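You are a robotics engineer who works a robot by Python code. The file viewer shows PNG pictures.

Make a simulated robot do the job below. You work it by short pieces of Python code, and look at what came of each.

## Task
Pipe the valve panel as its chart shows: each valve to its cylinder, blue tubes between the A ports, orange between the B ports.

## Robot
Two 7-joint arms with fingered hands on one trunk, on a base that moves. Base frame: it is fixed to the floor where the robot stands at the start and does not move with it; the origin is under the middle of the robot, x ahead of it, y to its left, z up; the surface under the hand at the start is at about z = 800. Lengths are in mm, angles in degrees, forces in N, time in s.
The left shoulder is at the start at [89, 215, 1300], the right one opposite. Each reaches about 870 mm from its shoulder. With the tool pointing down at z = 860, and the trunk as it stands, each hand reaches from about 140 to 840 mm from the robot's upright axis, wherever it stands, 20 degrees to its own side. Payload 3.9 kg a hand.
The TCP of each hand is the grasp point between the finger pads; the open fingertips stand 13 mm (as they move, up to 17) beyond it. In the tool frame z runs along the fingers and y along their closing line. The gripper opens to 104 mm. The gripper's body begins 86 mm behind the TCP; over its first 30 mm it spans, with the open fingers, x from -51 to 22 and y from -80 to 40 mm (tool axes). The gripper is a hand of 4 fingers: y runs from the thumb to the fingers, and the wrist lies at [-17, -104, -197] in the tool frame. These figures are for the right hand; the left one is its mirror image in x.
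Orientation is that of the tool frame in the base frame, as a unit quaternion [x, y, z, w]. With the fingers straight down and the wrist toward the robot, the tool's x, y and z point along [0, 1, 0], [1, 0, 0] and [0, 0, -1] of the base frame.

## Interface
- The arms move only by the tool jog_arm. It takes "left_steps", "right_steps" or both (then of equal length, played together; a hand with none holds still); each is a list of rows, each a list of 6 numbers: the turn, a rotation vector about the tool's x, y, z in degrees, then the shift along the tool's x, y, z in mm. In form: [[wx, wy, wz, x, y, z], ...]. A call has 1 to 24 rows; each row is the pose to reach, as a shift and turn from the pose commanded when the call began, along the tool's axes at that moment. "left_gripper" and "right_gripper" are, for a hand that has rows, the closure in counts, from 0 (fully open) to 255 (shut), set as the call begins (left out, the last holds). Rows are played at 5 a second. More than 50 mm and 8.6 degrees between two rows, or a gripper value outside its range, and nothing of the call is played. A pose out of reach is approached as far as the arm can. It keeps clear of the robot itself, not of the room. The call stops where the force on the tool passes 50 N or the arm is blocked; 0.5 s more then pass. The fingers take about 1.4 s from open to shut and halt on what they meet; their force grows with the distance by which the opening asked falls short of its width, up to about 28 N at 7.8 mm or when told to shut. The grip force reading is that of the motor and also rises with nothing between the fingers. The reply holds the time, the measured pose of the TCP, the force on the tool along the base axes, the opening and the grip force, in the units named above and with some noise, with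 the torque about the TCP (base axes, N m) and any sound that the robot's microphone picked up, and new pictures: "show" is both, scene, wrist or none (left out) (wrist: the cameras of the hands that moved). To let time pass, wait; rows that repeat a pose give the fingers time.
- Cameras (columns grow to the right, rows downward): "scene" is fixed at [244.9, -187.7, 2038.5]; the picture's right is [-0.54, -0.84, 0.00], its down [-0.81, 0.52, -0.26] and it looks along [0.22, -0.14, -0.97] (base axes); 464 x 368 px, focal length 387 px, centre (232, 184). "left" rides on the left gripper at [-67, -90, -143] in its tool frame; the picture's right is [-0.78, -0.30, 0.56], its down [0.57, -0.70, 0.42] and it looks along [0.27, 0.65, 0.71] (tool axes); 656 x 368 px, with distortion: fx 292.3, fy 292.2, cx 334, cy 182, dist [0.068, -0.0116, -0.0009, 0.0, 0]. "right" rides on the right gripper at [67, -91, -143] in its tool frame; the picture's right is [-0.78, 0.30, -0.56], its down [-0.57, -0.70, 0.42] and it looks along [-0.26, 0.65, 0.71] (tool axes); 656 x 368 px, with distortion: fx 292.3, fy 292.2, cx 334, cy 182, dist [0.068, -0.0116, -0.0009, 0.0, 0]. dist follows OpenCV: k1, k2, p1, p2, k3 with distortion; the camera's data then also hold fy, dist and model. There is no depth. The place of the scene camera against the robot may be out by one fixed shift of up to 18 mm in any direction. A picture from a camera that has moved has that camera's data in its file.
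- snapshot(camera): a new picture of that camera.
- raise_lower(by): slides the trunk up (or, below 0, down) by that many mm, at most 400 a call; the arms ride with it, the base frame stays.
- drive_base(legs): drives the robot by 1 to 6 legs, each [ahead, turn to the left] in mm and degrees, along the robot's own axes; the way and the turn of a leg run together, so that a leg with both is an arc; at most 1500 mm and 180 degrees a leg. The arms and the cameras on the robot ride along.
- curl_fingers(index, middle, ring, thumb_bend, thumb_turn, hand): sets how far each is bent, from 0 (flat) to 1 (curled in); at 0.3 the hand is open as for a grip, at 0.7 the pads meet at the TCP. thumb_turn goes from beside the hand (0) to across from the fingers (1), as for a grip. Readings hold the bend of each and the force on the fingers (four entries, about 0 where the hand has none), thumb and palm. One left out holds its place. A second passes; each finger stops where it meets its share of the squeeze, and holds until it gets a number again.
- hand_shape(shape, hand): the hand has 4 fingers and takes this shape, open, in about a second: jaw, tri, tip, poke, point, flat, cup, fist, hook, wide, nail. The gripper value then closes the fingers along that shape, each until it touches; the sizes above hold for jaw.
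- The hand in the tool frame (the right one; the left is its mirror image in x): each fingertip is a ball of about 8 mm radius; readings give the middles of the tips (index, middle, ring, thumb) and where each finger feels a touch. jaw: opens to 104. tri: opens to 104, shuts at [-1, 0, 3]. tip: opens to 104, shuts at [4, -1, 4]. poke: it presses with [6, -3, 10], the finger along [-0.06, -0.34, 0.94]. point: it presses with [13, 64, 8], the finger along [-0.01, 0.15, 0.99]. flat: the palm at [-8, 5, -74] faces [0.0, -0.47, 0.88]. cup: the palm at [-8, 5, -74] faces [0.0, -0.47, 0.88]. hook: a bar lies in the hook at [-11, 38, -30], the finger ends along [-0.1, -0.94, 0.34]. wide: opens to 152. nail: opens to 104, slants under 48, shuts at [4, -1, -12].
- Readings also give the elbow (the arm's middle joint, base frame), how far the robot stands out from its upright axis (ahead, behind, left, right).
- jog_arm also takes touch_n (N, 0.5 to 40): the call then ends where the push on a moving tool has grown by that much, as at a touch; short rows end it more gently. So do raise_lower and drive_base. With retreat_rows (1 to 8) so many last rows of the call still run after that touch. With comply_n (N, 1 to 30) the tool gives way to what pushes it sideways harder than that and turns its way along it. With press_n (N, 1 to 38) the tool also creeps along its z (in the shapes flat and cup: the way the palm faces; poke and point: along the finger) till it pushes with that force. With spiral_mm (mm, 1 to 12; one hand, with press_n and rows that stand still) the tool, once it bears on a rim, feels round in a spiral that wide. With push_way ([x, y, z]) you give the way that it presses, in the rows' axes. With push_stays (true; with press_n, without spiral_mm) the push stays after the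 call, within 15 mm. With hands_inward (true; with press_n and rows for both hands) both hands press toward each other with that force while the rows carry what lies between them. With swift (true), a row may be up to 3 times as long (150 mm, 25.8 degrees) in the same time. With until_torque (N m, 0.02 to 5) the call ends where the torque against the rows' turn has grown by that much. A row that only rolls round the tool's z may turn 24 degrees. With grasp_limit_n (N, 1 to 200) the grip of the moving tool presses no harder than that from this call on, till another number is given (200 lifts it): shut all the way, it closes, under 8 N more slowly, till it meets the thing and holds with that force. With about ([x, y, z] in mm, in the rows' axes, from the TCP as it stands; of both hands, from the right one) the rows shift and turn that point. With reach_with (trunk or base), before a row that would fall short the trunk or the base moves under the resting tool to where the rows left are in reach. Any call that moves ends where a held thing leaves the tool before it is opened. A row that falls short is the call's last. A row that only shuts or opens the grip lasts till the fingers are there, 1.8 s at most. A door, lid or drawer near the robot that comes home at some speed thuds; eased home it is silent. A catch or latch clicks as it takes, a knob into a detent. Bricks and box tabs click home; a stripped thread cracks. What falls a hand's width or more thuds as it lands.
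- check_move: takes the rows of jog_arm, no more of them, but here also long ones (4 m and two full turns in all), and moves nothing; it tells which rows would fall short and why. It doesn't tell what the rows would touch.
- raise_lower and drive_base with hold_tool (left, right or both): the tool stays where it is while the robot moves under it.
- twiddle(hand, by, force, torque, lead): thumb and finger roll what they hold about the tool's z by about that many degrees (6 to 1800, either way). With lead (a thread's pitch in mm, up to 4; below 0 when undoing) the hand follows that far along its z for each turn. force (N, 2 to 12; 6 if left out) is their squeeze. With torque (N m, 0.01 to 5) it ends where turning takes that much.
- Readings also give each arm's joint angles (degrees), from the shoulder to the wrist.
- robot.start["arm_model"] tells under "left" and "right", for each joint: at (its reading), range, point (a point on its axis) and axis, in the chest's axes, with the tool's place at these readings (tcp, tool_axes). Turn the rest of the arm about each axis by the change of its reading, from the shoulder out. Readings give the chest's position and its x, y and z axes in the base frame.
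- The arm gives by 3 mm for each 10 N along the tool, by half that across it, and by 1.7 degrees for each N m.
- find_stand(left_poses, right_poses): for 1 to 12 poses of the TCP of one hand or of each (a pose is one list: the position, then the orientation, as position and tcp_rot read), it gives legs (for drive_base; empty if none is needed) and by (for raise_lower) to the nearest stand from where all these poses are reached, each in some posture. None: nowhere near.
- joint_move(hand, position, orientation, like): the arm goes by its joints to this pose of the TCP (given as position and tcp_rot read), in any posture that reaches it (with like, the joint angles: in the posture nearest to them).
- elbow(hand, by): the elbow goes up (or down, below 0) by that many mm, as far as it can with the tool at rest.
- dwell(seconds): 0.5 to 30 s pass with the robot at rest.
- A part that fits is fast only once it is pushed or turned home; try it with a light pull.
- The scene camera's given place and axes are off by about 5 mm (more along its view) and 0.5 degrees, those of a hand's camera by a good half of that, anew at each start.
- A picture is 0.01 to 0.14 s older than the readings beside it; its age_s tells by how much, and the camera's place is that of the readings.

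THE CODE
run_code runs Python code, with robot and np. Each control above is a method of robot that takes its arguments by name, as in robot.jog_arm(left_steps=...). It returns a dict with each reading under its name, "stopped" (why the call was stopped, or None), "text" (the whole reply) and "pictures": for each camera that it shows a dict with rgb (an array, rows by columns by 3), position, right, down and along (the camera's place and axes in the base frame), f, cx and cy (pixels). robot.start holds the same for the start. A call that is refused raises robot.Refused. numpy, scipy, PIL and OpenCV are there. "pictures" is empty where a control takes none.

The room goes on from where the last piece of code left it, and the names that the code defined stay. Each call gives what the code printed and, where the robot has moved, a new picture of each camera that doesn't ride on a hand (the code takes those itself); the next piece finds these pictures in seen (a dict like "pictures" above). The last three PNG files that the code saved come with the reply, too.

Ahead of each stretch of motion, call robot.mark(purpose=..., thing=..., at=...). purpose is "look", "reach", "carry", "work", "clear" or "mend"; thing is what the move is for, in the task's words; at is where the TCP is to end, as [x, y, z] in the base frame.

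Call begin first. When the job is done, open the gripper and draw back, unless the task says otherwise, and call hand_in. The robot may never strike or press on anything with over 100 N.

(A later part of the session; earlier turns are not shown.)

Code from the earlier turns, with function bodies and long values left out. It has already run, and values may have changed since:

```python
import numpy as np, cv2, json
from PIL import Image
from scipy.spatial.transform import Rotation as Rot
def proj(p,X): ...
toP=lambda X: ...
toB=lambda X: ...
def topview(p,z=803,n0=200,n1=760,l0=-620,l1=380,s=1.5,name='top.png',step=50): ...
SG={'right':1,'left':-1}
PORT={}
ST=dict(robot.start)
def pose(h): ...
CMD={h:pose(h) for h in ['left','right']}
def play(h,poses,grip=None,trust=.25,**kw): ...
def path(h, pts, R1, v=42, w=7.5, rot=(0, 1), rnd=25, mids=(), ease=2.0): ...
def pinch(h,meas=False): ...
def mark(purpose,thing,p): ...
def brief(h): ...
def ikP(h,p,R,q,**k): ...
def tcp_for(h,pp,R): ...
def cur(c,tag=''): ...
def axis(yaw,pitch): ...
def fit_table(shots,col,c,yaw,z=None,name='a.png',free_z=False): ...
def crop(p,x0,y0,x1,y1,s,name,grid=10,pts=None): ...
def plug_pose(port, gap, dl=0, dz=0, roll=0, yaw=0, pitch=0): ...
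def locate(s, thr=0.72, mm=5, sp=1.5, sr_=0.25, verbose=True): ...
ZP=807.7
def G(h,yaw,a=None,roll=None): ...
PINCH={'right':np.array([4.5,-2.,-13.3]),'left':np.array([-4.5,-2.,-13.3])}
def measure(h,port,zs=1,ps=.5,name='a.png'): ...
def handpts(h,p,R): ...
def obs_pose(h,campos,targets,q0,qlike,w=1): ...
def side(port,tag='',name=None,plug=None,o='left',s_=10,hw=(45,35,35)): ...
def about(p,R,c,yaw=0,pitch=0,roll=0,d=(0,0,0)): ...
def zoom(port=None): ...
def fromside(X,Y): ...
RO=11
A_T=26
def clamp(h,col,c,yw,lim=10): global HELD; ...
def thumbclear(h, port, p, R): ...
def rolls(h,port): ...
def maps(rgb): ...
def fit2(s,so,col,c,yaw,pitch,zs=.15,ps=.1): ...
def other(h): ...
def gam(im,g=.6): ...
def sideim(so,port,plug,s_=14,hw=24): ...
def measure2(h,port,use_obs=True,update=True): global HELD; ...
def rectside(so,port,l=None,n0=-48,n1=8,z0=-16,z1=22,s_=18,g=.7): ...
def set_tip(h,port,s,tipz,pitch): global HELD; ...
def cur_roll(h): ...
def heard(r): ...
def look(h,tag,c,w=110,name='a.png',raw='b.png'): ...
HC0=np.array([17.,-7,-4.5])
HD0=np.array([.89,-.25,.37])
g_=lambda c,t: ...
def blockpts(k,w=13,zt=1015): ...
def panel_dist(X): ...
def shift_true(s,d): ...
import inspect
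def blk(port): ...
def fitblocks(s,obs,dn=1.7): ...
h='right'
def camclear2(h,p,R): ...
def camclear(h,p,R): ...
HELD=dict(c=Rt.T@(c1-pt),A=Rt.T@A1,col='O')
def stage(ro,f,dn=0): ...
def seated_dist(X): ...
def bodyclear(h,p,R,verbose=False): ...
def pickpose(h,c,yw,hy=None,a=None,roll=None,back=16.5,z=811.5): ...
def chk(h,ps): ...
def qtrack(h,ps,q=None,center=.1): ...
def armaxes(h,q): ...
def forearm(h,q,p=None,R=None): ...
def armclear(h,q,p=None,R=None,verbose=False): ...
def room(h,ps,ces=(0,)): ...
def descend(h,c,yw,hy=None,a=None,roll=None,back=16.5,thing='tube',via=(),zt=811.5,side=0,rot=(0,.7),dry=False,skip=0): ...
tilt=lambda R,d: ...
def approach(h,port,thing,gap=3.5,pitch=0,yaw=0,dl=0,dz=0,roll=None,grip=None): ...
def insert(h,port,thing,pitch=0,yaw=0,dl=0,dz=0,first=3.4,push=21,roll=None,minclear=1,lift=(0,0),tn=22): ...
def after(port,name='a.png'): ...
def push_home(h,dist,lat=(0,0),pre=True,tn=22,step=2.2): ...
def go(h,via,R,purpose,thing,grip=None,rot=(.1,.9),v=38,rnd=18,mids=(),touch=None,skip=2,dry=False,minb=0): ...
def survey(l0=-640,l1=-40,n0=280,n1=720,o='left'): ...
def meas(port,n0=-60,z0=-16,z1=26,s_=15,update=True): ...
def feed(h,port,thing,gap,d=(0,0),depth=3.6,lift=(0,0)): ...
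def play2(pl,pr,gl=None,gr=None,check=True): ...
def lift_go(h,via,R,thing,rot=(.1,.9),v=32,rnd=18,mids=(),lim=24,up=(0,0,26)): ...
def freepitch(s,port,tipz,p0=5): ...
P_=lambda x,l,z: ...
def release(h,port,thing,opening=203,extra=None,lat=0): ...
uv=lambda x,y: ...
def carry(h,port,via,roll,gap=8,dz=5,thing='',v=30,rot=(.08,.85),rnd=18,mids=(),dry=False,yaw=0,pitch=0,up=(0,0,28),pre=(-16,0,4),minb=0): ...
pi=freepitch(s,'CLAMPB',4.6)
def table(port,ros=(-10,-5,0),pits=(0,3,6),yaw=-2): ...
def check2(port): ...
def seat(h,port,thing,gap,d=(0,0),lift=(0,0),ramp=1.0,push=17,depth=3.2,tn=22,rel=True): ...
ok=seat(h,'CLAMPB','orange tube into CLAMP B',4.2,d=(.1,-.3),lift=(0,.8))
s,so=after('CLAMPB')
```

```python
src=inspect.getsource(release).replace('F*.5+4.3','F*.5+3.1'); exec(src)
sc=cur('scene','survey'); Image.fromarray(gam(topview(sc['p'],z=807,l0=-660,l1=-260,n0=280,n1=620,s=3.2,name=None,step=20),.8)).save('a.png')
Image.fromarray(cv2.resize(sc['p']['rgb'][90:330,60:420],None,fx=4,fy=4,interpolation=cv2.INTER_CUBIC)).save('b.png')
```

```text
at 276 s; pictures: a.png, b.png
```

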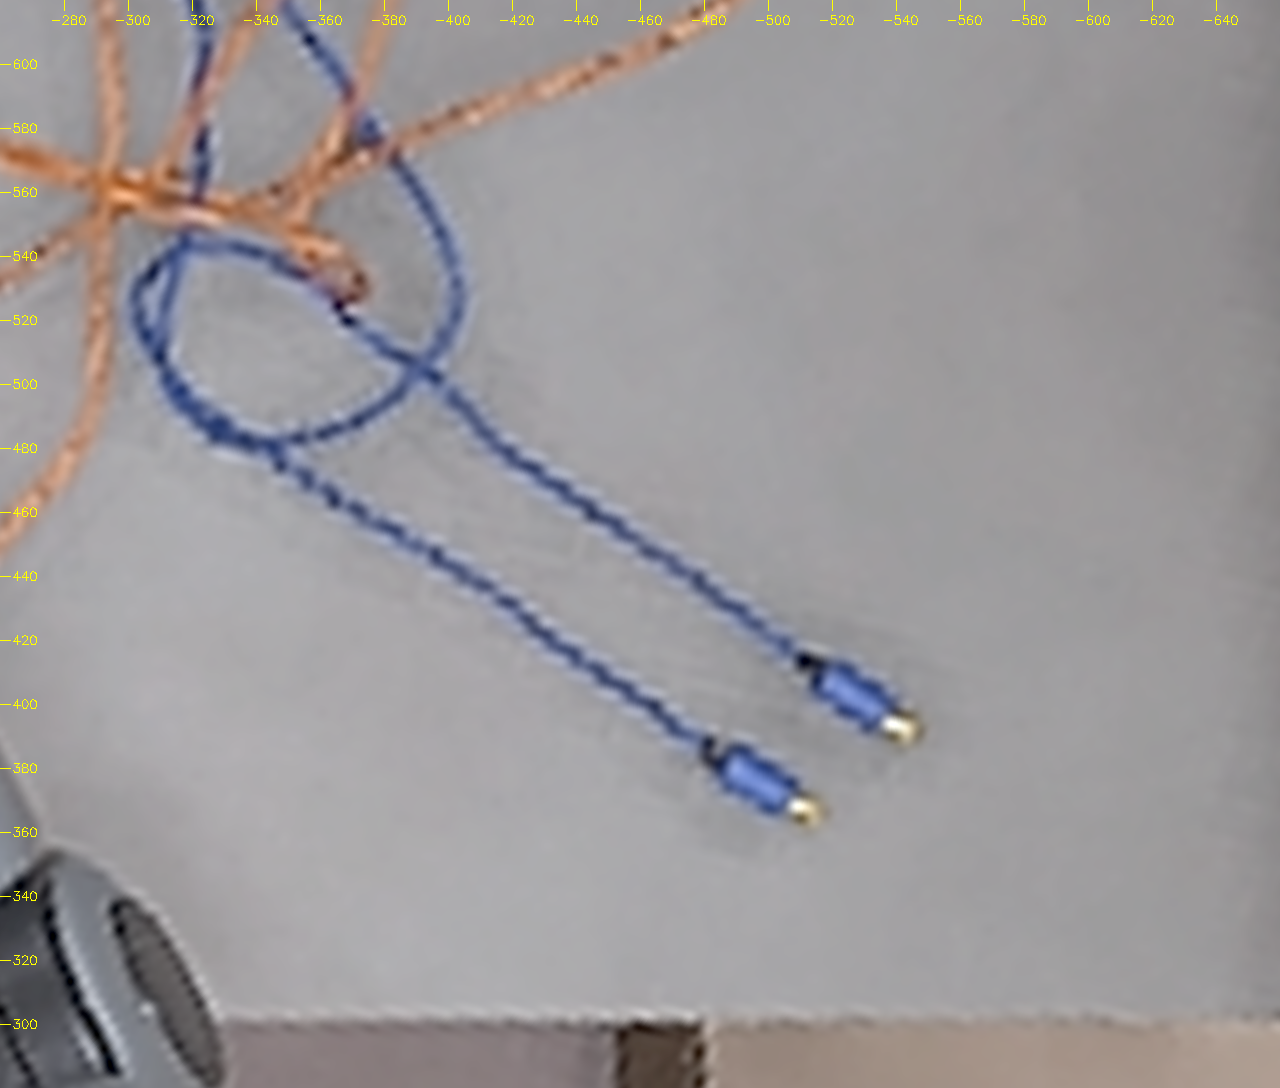

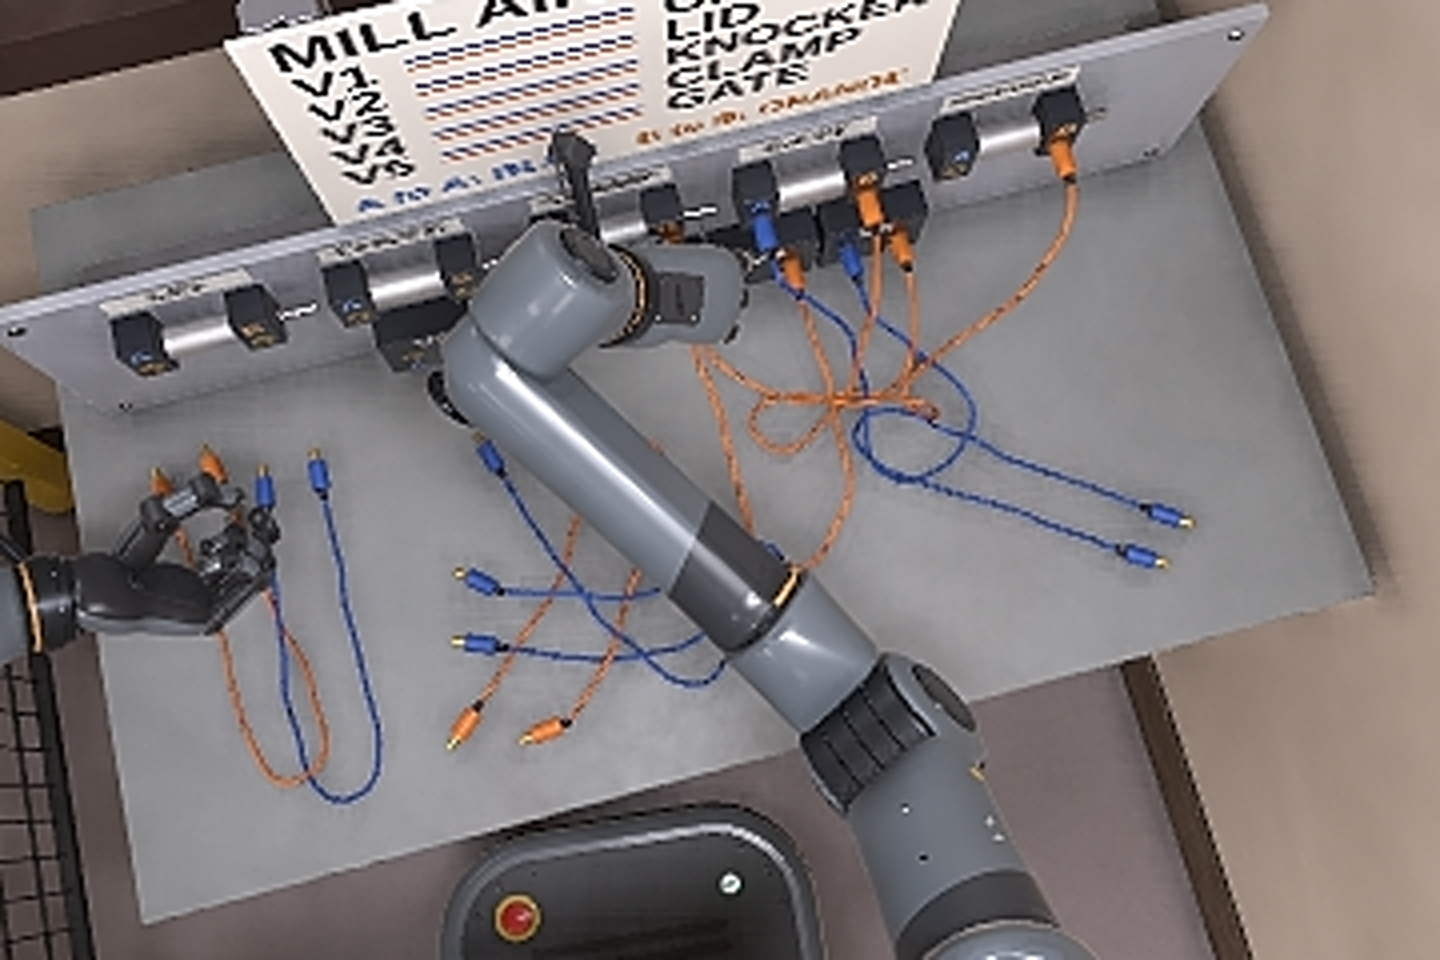

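```python
qn=np.array(ST['right_joint angles']); cb=np.array([367,-513,ZP]); yb=-116
for hy in(-128,-120,-112,-104):
    p_,R_=pickpose(h,cb,yb,hy=hy,a=26,roll=15); 
    F_=[]
    for j5 in(-80,-40,0):
        q,e=ikP(h,p_,R_,np.array([20,0,30,90,j5,-100,150.]),it=120,center=.15); F_.append((q.round().astype(int).tolist(),round(e)))
    print(hy,F_)
g=pinch(h)
for hy in(-122,-114,-106):
    ps=path(h,[g+[-12,0,20],g+[-70,-10,25],[480,-330,960],[400,-470,890],[372,-497,852]],G(h,hy,26,15),rot=(.1,1),rnd=16,mids=(G(h,-35,32,15),G(h,-75,32,15)))
    Q=qtrack(h,ps,center=0); print(hy,len(ps),chk(h,ps)[:220],Q[-1].round())
```

```text
-128 [([54, -14, 98, 65, -83, -85, 171], 34), ([54, -14, 98, 65, -83, -85, 171], 34), ([54, -14, 98, 65, -83, -85, 171], 34)]
-120 [([49, -17, 90, 69, -79, -85, 171], 11), ([49, -17, 90, 69, -79, -85, 171], 11), ([49, -17, 90, 69, -79, -85, 171], 11)]
-112 [([42, -20, 80, 73, -74, -85, 168], 0), ([42, -20, 79, 73, -74, -85, 168], 0), ([42, -20, 79, 73, -74, -85, 168], 0)]
-104 [([34, -22, 69, 77, -69, -85, 162], 0), ([34, -22, 69, 77, -69, -86, 162], 0), ([34, -22, 68, 77, -69, -86, 162], 0)]
-122 18 right hand would fall short: row 3, 9, 10, 11, 12, 13, 14, 15, 16, 17, 18, 19 (row 3: the arm would meet the robot's body; short by 4.0 mm and 1.0 degrees; another posture of the arm reaches the last pose; with reach_wit [ 40. -18.  72.  76. -68. -98. 171.   9.]
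-114 17 right hand would fall short: row 3, 10, 11, 12, 13, 14, 15, 16, 17, 18 (row 3: the arm would meet the robot's body; short by 4.0 mm and 1.0 degrees; another posture of the arm reaches the last pose; with reach_with the r [  25.  -15.   48.   81.  -54. -104.  171.    2.]
-106 16 every row is in reach [  13.   -9.   31.   85.  -41. -109.  171.    0.]
at 276 s; pictures: scene
```

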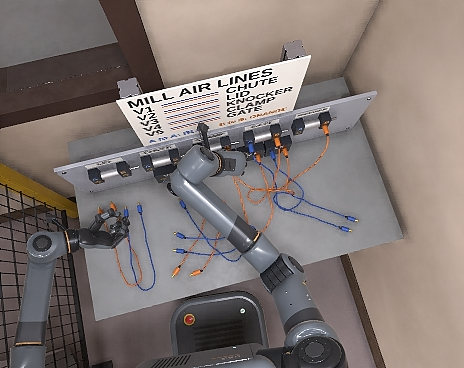

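```python
r=go(h,[g+[-12,0,20],g+[-60,-30,22],[490,-350,960],[405,-475,890],[372,-498,852]],G(h,-106,26,14),'reach','blue tube for V3 A',grip=194,rot=(.1,1),rnd=16,mids=(G(h,-25,33,15),G(h,-72,32,15)),skip=2)
if r: s=look(h,'B5b hover',[380,-515],w=70); print((pose(h)[0]-CMD[h][0]).round(1),np.degrees(Rot.from_matrix(pose(h)[1]@CMD[h][1].T).as_rotvec()).round(2))
```

```text
17 rows every row is in reach cam 16 body 40 arm 61 (end 61) j6 -114..-109 j2min -8
right t 280.1 pinch [ 370.9 -498.1  852.6] cmd [ 371.7 -498.   852.1] F [-0.5 -0.5  0.2] w 25.0 gf 0.0 ff [0.1, 0.1, 0.0, 0.0, 0.1, 0.0] q [  12   -7   28   85  -39 -111  172] el [ 187. -206. 1013.] chest z 1288.7
   tips [8.9, 20.2, -11.6] [-0.4, -20.7, -13.2] stopped: None {} {}
locate [0. 0. 0. 0. 0. 0.] {}
[-0.8 -0.   0.4] [ 0.06 -0.12 -0.04]
at 280 s; pictures: scene, b.png, a.png
```

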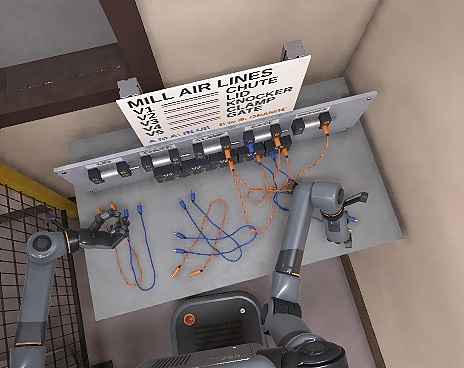

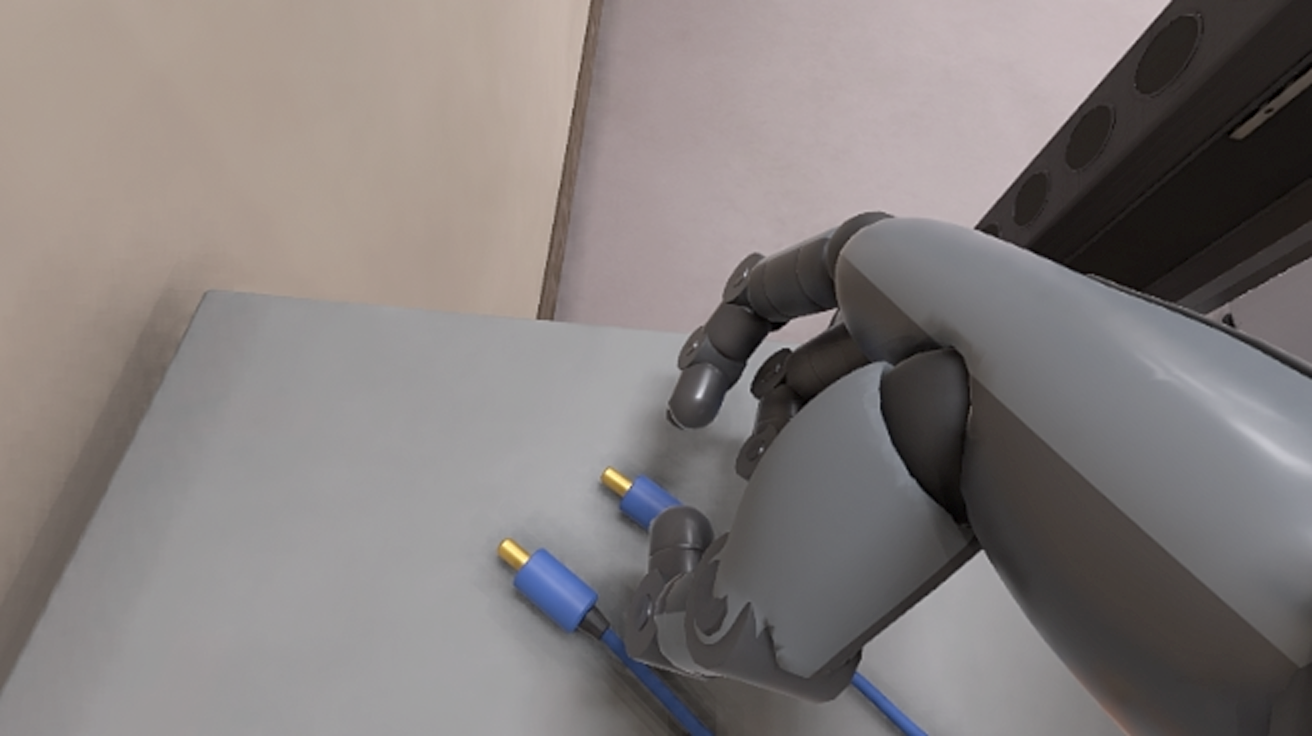

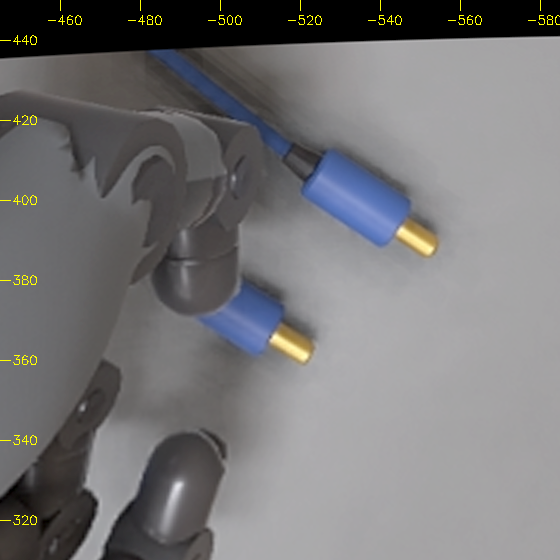

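```python
import inspect
h='right'
s=look(h,'B5b',[380,-525],w=90,name='b.png',raw='c.png')
print(fit_table([s],'B',[366,-513],-120))
```

```text
locate [0. 0. 0. 0. 0. 0.] {}
(array([ 367.24, -513.27,  807.7 ]), np.float64(-119.32301932209373))
at 280 s; pictures: c.png, b.png, a.png
```

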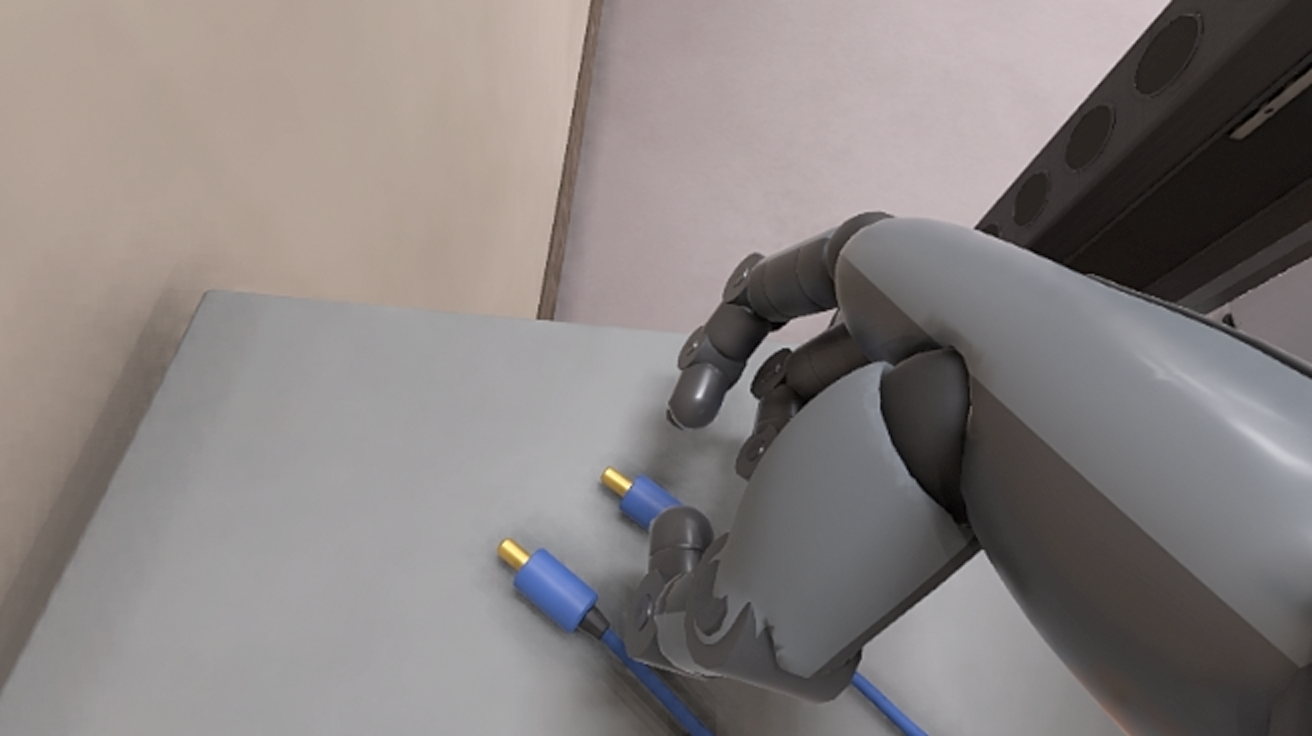

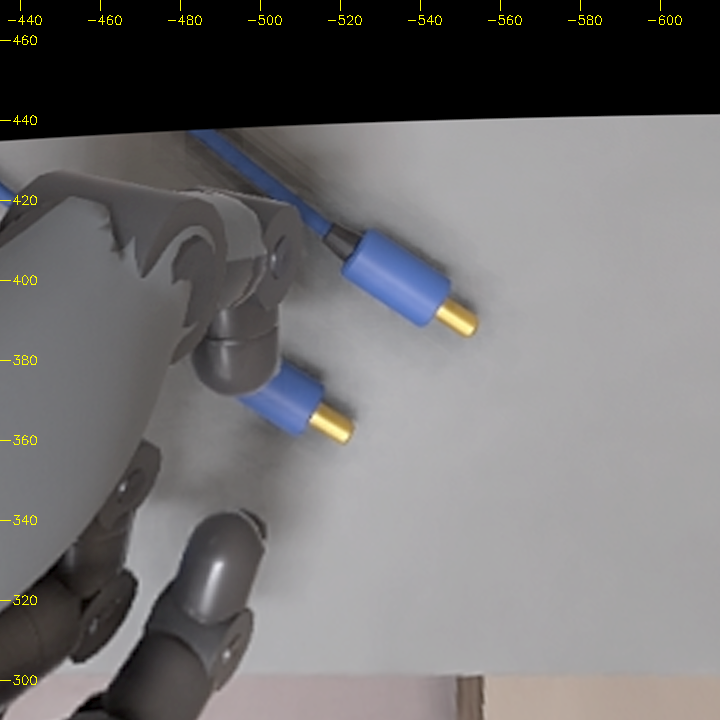

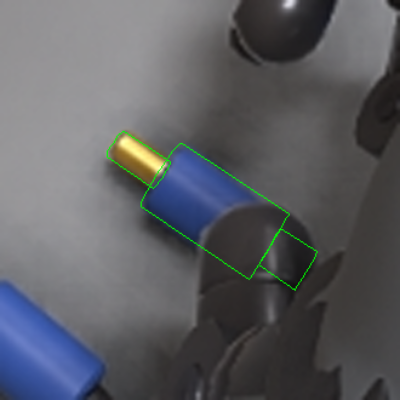

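```python
cB,yB=np.array([367.24,-513.27,807.7]),-119.3
sc=cur('scene','survey')
Image.fromarray(gam(topview(sc['p'],z=805,l0=-640,l1=380,n0=250,n1=720,s=1.5,name=None,step=50),.8)).save('a.png')
print(ST['right_joint angles'],A_T,RO,PINCH,HC0,HD0)
for hy in(-106,-110,-114,-118,-122,-126,-130):
  for a,ro in((26,14),(26,8),(32,14),(20,14)):
    x=pickpose(h,cB,yB,hy,a,ro); Q=qtrack(h,[x]*3,center=0)[-1]
    print(hy,a,ro,chk(h,[x])[:70],Q.round(0))
```

```text
[12.2, -6.8, 28.2, 85.4, -38.7, -110.8, 172.3] 26 11 {'right': array([  4.5,  -2. , -13.3]), 'left': array([ -4.5,  -2. , -13.3])} [17.  -7.  -4.5] [ 0.89 -0.25  0.37]
-106 26 14 every row is in reach [  18.  -12.   40.   77.  -48. -100.  171.    0.]
-106 26 8 every row is in reach [  21.   -9.   40.   71.  -49. -104.  171.    0.]
-106 32 14 right hand would fall short: row 1, 2 (row 1: the arm would meet the r [ 28. -19.  58.  73. -67. -90. 171.   5.]
-106 20 14 every row is in reach [  13.   -5.   31.   80.  -33. -107.  171.    0.]
-110 26 14 right hand would fall short: row 1, 2 (row 1: the arm would meet the r [ 25. -15.  51.  74. -55. -97. 171.   1.]
-110 26 8 every row is in reach [  27.  -12.   51.   68.  -56. -102.  171.    2.]
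-110 32 14 right hand would fall short: row 1, 2 (row 1: the arm would meet the r [ 36. -20.  70.  71. -73. -87. 171.  11.]
-110 20 14 every row is in reach [  18.   -8.   38.   77.  -39. -105.  171.    0.]
-114 26 14 right hand would fall short: row 1, 2 (row 1: the arm would meet the r [ 33. -17.  64.  72. -63. -94. 171.   4.]
-114 26 8 every row is in reach [ 34. -13.  64.  65. -64. -99. 171.   5.]
-114 32 14 right hand would fall short: row 1, 2 (row 1: the arm would meet the r [ 42. -19.  80.  69. -79. -86. 171.  20.]
-114 20 14 every row is in reach [  24.  -11.   48.   75.  -46. -103.  171.    0.]
-118 26 14 right hand would fall short: row 1, 2 (row 1: the arm would meet the r [ 41. -17.  76.  69. -71. -91. 171.   9.]
-118 26 8 right hand would fall short: row 1 (row 1: joint 7 at its end (1 is at [ 41. -13.  76.  63. -72. -96. 171.  11.]
-118 32 14 right hand would fall short: row 1, 2 (row 1: the arm would meet the r [ 47. -18.  87.  66. -83. -85. 171.  31.]
-118 20 14 every row is in reach [  31.  -13.   59.   73.  -53. -100.  171.    1.]
-122 26 14 right hand would fall short: row 1, 2 (row 1: the arm would meet the r [ 48. -16.  87.  67. -77. -88. 171.  18.]
-122 26 8 right hand would fall short: row 1, 2 (row 1: the arm would meet the r [ 47. -12.  86.  61. -78. -93. 171.  20.]
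-122 32 14 right hand would fall short: row 1, 2 (row 1: the arm would meet the r [ 50. -16.  92.  64. -86. -85. 171.  43.]
-122 20 14 every row is in reach [ 38. -14.  71.  71. -61. -97. 171.   3.]
-126 26 14 right hand would fall short: row 1, 2 (row 1: the arm would meet the r [ 53. -14.  95.  65. -82. -86. 171.  28.]
-126 26 8 right hand would fall short: row 1, 2 (row 1: the arm would meet the r [ 51. -10.  93.  59. -82. -92. 171.  31.]
-126 32 14 right hand would fall short: row 1, 2 (row 1: the arm would meet the r [ 52. -14.  96.  62. -87. -85. 171.  55.]
-126 20 14 right hand would fall short: row 1, 2 (row 1: the arm would meet the r [ 46. -14.  84.  69. -69. -93. 171.   8.]
-130 26 14 right hand would fall short: row 1, 2 (row 1: the arm would meet the r [ 56. -12. 101.  64. -85. -86. 171.  40.]
-130 26 8 right hand would fall short: row 1, 2 (row 1: the arm would meet the r [ 54.  -8.  99.  57. -85. -92. 171.  43.]
-130 32 14 right hand would fall short: row 1, 2 (row 1: the arm would meet the r [ 54. -12.  98.  60. -88. -86. 171.  67.]
-130 20 14 right hand would fall short: row 1, 2 (row 1: the arm would meet the r [ 53. -12.  95.  67. -76. -89. 171.  16.]
at 280 s; pictures: scene, a.png
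```

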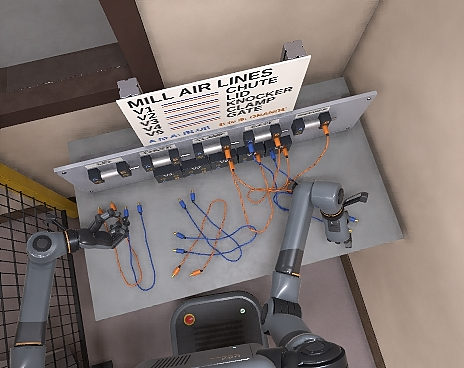

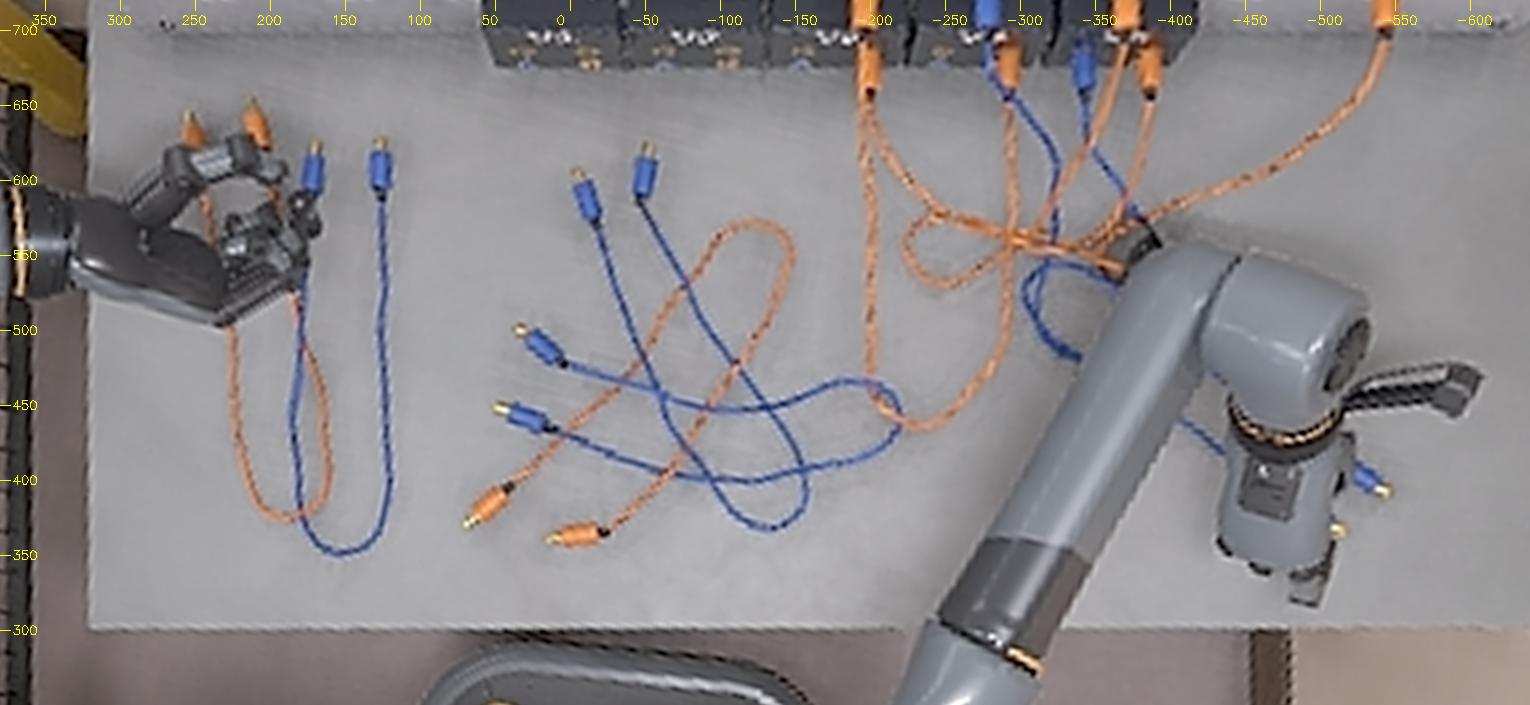

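```python
def synth(a,ro,skew=11,creep=0,col='B'):
    R=G(h,-skew*SG[h],a,ro); g=np.array([-16.5,0,2.5]); p=tcp_for(h,g,R); Q=axis(0,creep)
    return dict(c=R.T@(g+Q@(-g)-p),A=R.T@Q,col=col)
keepH=HELD
for a,ro in((22,13),(24,13),(26,13)):
  for cr in(0,6):
    HELD=synth(a,ro,11,cr)
    for r_ in(-5,0,8,15):
        print(a,ro,cr,r_,end=' '); bodyclear(h,*plug_pose('V3A',-13.5,roll=r_,yaw=-2),True)
HELD=keepH
for hy,a,ro in((-109,26,12),(-111,25,12),(-112,24,12),(-113,24,12),(-114,23,12),(-116,22,12)):
    x=pickpose(h,cB,yB,hy,a,ro); print(hy,a,ro,chk(h,[x])[:70],qtrack(h,[x]*3,center=0)[-1].round(0))
```

```text
22 13 0 -5 plugs iPIP 3 | panel thIP 5 | bench rPIP 52 | cam-plugs 91 cam-panel 4 wrist [ 581.  -62. 1034.]
22 13 0 0 plugs iPIP -1 | panel thIP 5 | bench rPIP 50 | cam-plugs 81 cam-panel 1 wrist [ 581.  -77. 1041.]
22 13 0 8 plugs iPIP -6 | panel thIP 5 | bench rPIP 47 | cam-plugs 65 cam-panel 8 wrist [ 580. -104. 1050.]
22 13 0 15 plugs iPIP -8 | panel thIP 5 | bench rPIP 44 | cam-plugs 53 cam-panel 10 wrist [ 579. -127. 1055.]
22 13 6 -5 plugs iDIP 3 | panel thIP 4 | bench thD 56 | cam-plugs 92 cam-panel -12 wrist [ 601.  -62. 1041.]
22 13 6 0 plugs iPIP -0 | panel thIP 4 | bench iDIP 55 | cam-plugs 82 cam-panel -12 wrist [ 600.  -78. 1048.]
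22 13 6 8 plugs iPIP -6 | panel thIP 4 | bench iDIP 51 | cam-plugs 67 cam-panel -11 wrist [ 599. -105. 1057.]
22 13 6 15 plugs iPIP -8 | panel thIP 4 | bench iDIP 48 | cam-plugs 55 cam-panel -10 wrist [ 598. -130. 1062.]
24 13 0 -5 plugs iPIP 3 | panel thIP 6 | bench rPIP 50 | cam-plugs 92 cam-panel 5 wrist [ 576.  -60. 1031.]
24 13 0 0 plugs iPIP -1 | panel thIP 6 | bench rPIP 48 | cam-plugs 82 cam-panel 2 wrist [ 575.  -75. 1038.]
24 13 0 8 plugs iPIP -5 | panel thIP 6 | bench rPIP 45 | cam-plugs 66 cam-panel 8 wrist [ 574. -101. 1048.]
24 13 0 15 plugs iPIP -8 | panel thIP 5 | bench rPIP 43 | cam-plugs 54 cam-panel 16 wrist [ 574. -125. 1053.]
24 13 6 -5 plugs iDIP 4 | panel thIP 4 | bench rPIP 55 | cam-plugs 92 cam-panel -7 wrist [ 595.  -60. 1038.]
24 13 6 0 plugs iPIP -0 | panel thIP 4 | bench rPIP 53 | cam-plugs 82 cam-panel -6 wrist [ 594.  -76. 1046.]
24 13 6 8 plugs iPIP -5 | panel thIP 4 | bench rPIP 50 | cam-plugs 66 cam-panel -5 wrist [ 593. -103. 1055.]
24 13 6 15 plugs iPIP -8 | panel thIP 4 | bench rPIP 48 | cam-plugs 54 cam-panel -3 wrist [ 593. -127. 1060.]
26 13 0 -5 plugs iPIP 3 | panel thIP 6 | bench rPIP 49 | cam-plugs 93 cam-panel 7 wrist [ 571.  -58. 1027.]
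26 13 0 0 plugs iPIP -1 | panel thIP 6 | bench rPIP 47 | cam-plugs 83 cam-panel 3 wrist [ 570.  -73. 1035.]
26 13 0 8 plugs iPIP -5 | panel thIP 6 | bench rPIP 44 | cam-plugs 67 cam-panel 9 wrist [ 569.  -99. 1045.]
26 13 0 15 plugs iPIP -8 | panel thIP 6 | bench rPIP 41 | cam-plugs 54 cam-panel 18 wrist [ 568. -122. 1050.]
26 13 6 -5 plugs iPIP 4 | panel thIP 4 | bench rPIP 54 | cam-plugs 93 cam-panel -1 wrist [ 589.  -58. 1035.]
26 13 6 0 plugs iPIP 0 | panel thIP 4 | bench rPIP 52 | cam-plugs 82 cam-panel -0 wrist [ 589.  -74. 1043.]
26 13 6 8 plugs iPIP -5 | panel thIP 5 | bench rPIP 49 | cam-plugs 67 cam-panel 1 wrist [ 588. -100. 1053.]
26 13 6 15 plugs iPIP -7 | panel thIP 4 | bench rPIP 46 | cam-plugs 54 cam-panel 3 wrist [ 587. -125. 1058.]
-109 26 12 every row is in reach [  24.  -13.   48.   73.  -54. -100.  171.    1.]
-111 25 12 every row is in reach [  26.  -13.   52.   72.  -55. -100.  171.    1.]
-112 24 12 every row is in reach [  27.  -13.   52.   72.  -54. -100.  171.    1.]
-113 24 12 every row is in reach [  28.  -13.   55.   71.  -56. -100.  171.    1.]
-114 23 12 every row is in reach [  29.  -13.   55.   71.  -54. -100.  171.    1.]
-116 22 12 every row is in reach [  31.  -13.   58.   71.  -55. -100.  171.    1.]
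at 280 s; pictures: scene
```

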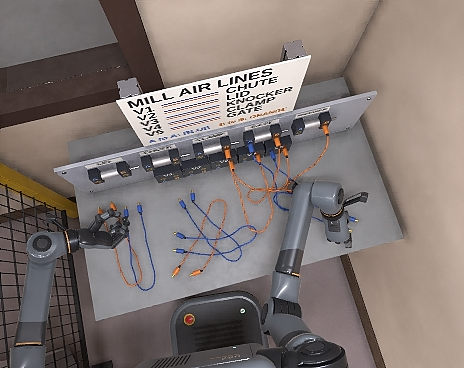

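```python
ok=descend(h,cB,yB,hy=-109,a=26,roll=12.5,back=16.5,thing='blue tube for V3 - KNOCKER')
if ok:
    s=cur(h,'down'); Image.fromarray(gam(crop(s['p'],250,150,410,310,5,None))).save('b.png')
```

```text
every row is in reach arm [61 61 61 61 61 61 61 61] body [53, 53, 53, 53, 53, 53, 53, 53]
STOP/short: stopped in row 4 (right hand): the force on the tool changed by as much as was asked; the commanded pose now lies on the row's line, as far along as the tool got [0.  1.  2.8]
right t 282.7 pinch [ 375.3 -497.9  811.8] cmd [ 375.3 -497.9  811.8] F [ 1.  -0.7  0.6] w 25.2 gf 0.1 ff [1.2, 0.0, 0.0, 0.0, 0.0, 0.0] q [  23  -13   46   74  -52 -100  172] el [ 231. -184. 1033.] chest z 1290.4
   tips [8.6, 19.3, -12.0] [-0.4, -20.7, -13.2] stopped: stopped in row 4 (right hand): the force on the tool changed by as much as was asked; the commanded pose now lies on the row's line, as far along as the tool got {'stopped in row 4 (right hand)': "the force on the tool changed by as much as was asked; the commanded pose now lies on the row's line, as far along as the tool got"} {'right_touch': [[5.0, 23.2, -5.2], None, None, None]}
at 283 s; pictures: scene, b.png
```

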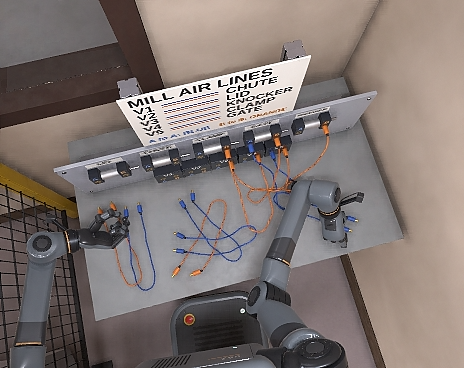

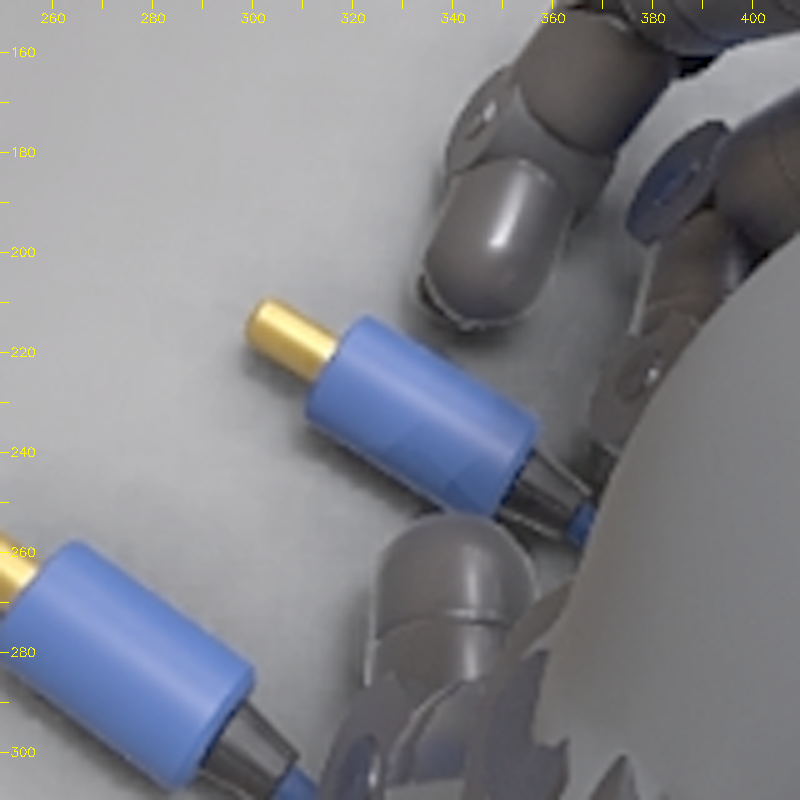

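```python
CMD[h]=(CMD[h][0]+1.0*axis(yB,0)[:,0],CMD[h][1])
s=clamp(h,'B',None,None,lim=23)
```

```text
right t 284.4 pinch [ 375.4 -497.7  811.4] cmd [ 375.4 -497.7  811.4] F [-0.2  1.2  3.6] w 8.7 gf 23.4 ff [17.9, 0.0, 0.0, 0.0, 18.7, 0.0] q [  23  -12   46   74  -52 -100  172] el [ 231. -184. 1033.] chest z 1288.8
   tips [7.6, 8.9, -12.2] [0.6, -14.3, -14.4] stopped: None {} {'right_touch': [[3.2, 3.9, -6.2], None, None, [1.7, -9.1, -9.4]]}
locate [0. 0. 0. 0. 0. 0.] {}
held: pinch z 811.4 c [18.87 -5.32 -1.12] d [ 0.87 -0.14  0.47] pinch in plug axes [-18.69  -1.61   3.72]
at 284 s; pictures: scene, a.png
```

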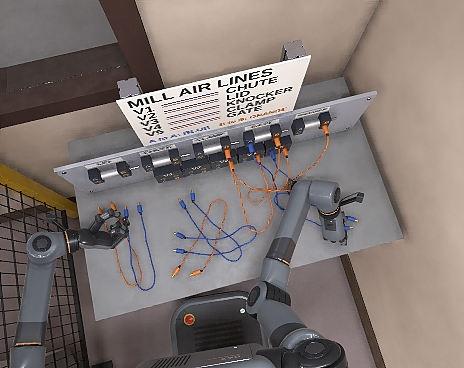

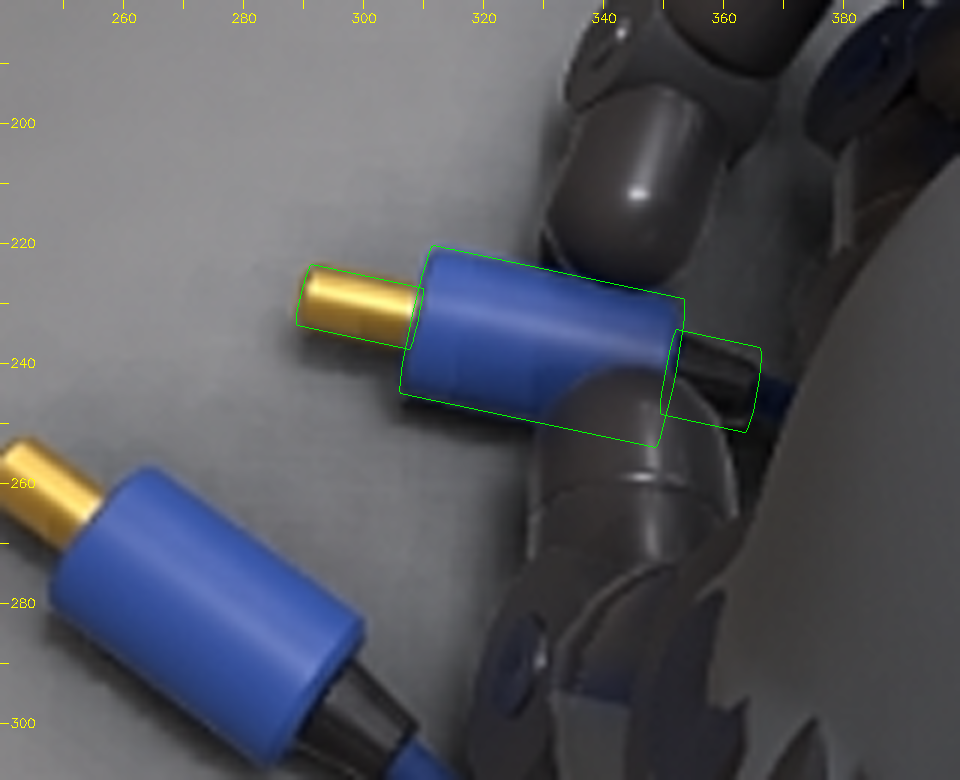

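```python
for t in ST['right_touch']:
    if t: print((HELD['A'].T@(np.array(t)-HELD['c'])).round(1))
so=cur('left','survey'); print(locate(so,thr=.75,verbose=False))
im=gam(so['p']['rgb'])[::-1,::-1]
Image.fromarray(cv2.resize(im,None,fx=2,fy=2,interpolation=cv2.INTER_CUBIC)).save('a.png')
Image.fromarray(gam(crop(so['p'],240,130,480,330,5,None))[::-1,::-1]).save('b.png')
sc=cur('scene','survey')
Image.fromarray(gam(crop(sc['p'],200,120,360,270,7,None),.8)).save('c.png')
```

```text
[-17.3  -6.1  -4.4]
[-18.3   6.4   0.7]
[ 0.17  0.08  2.75  0.14  0.02 -0.24]
at 284 s; pictures: a.png, b.png, c.png
```

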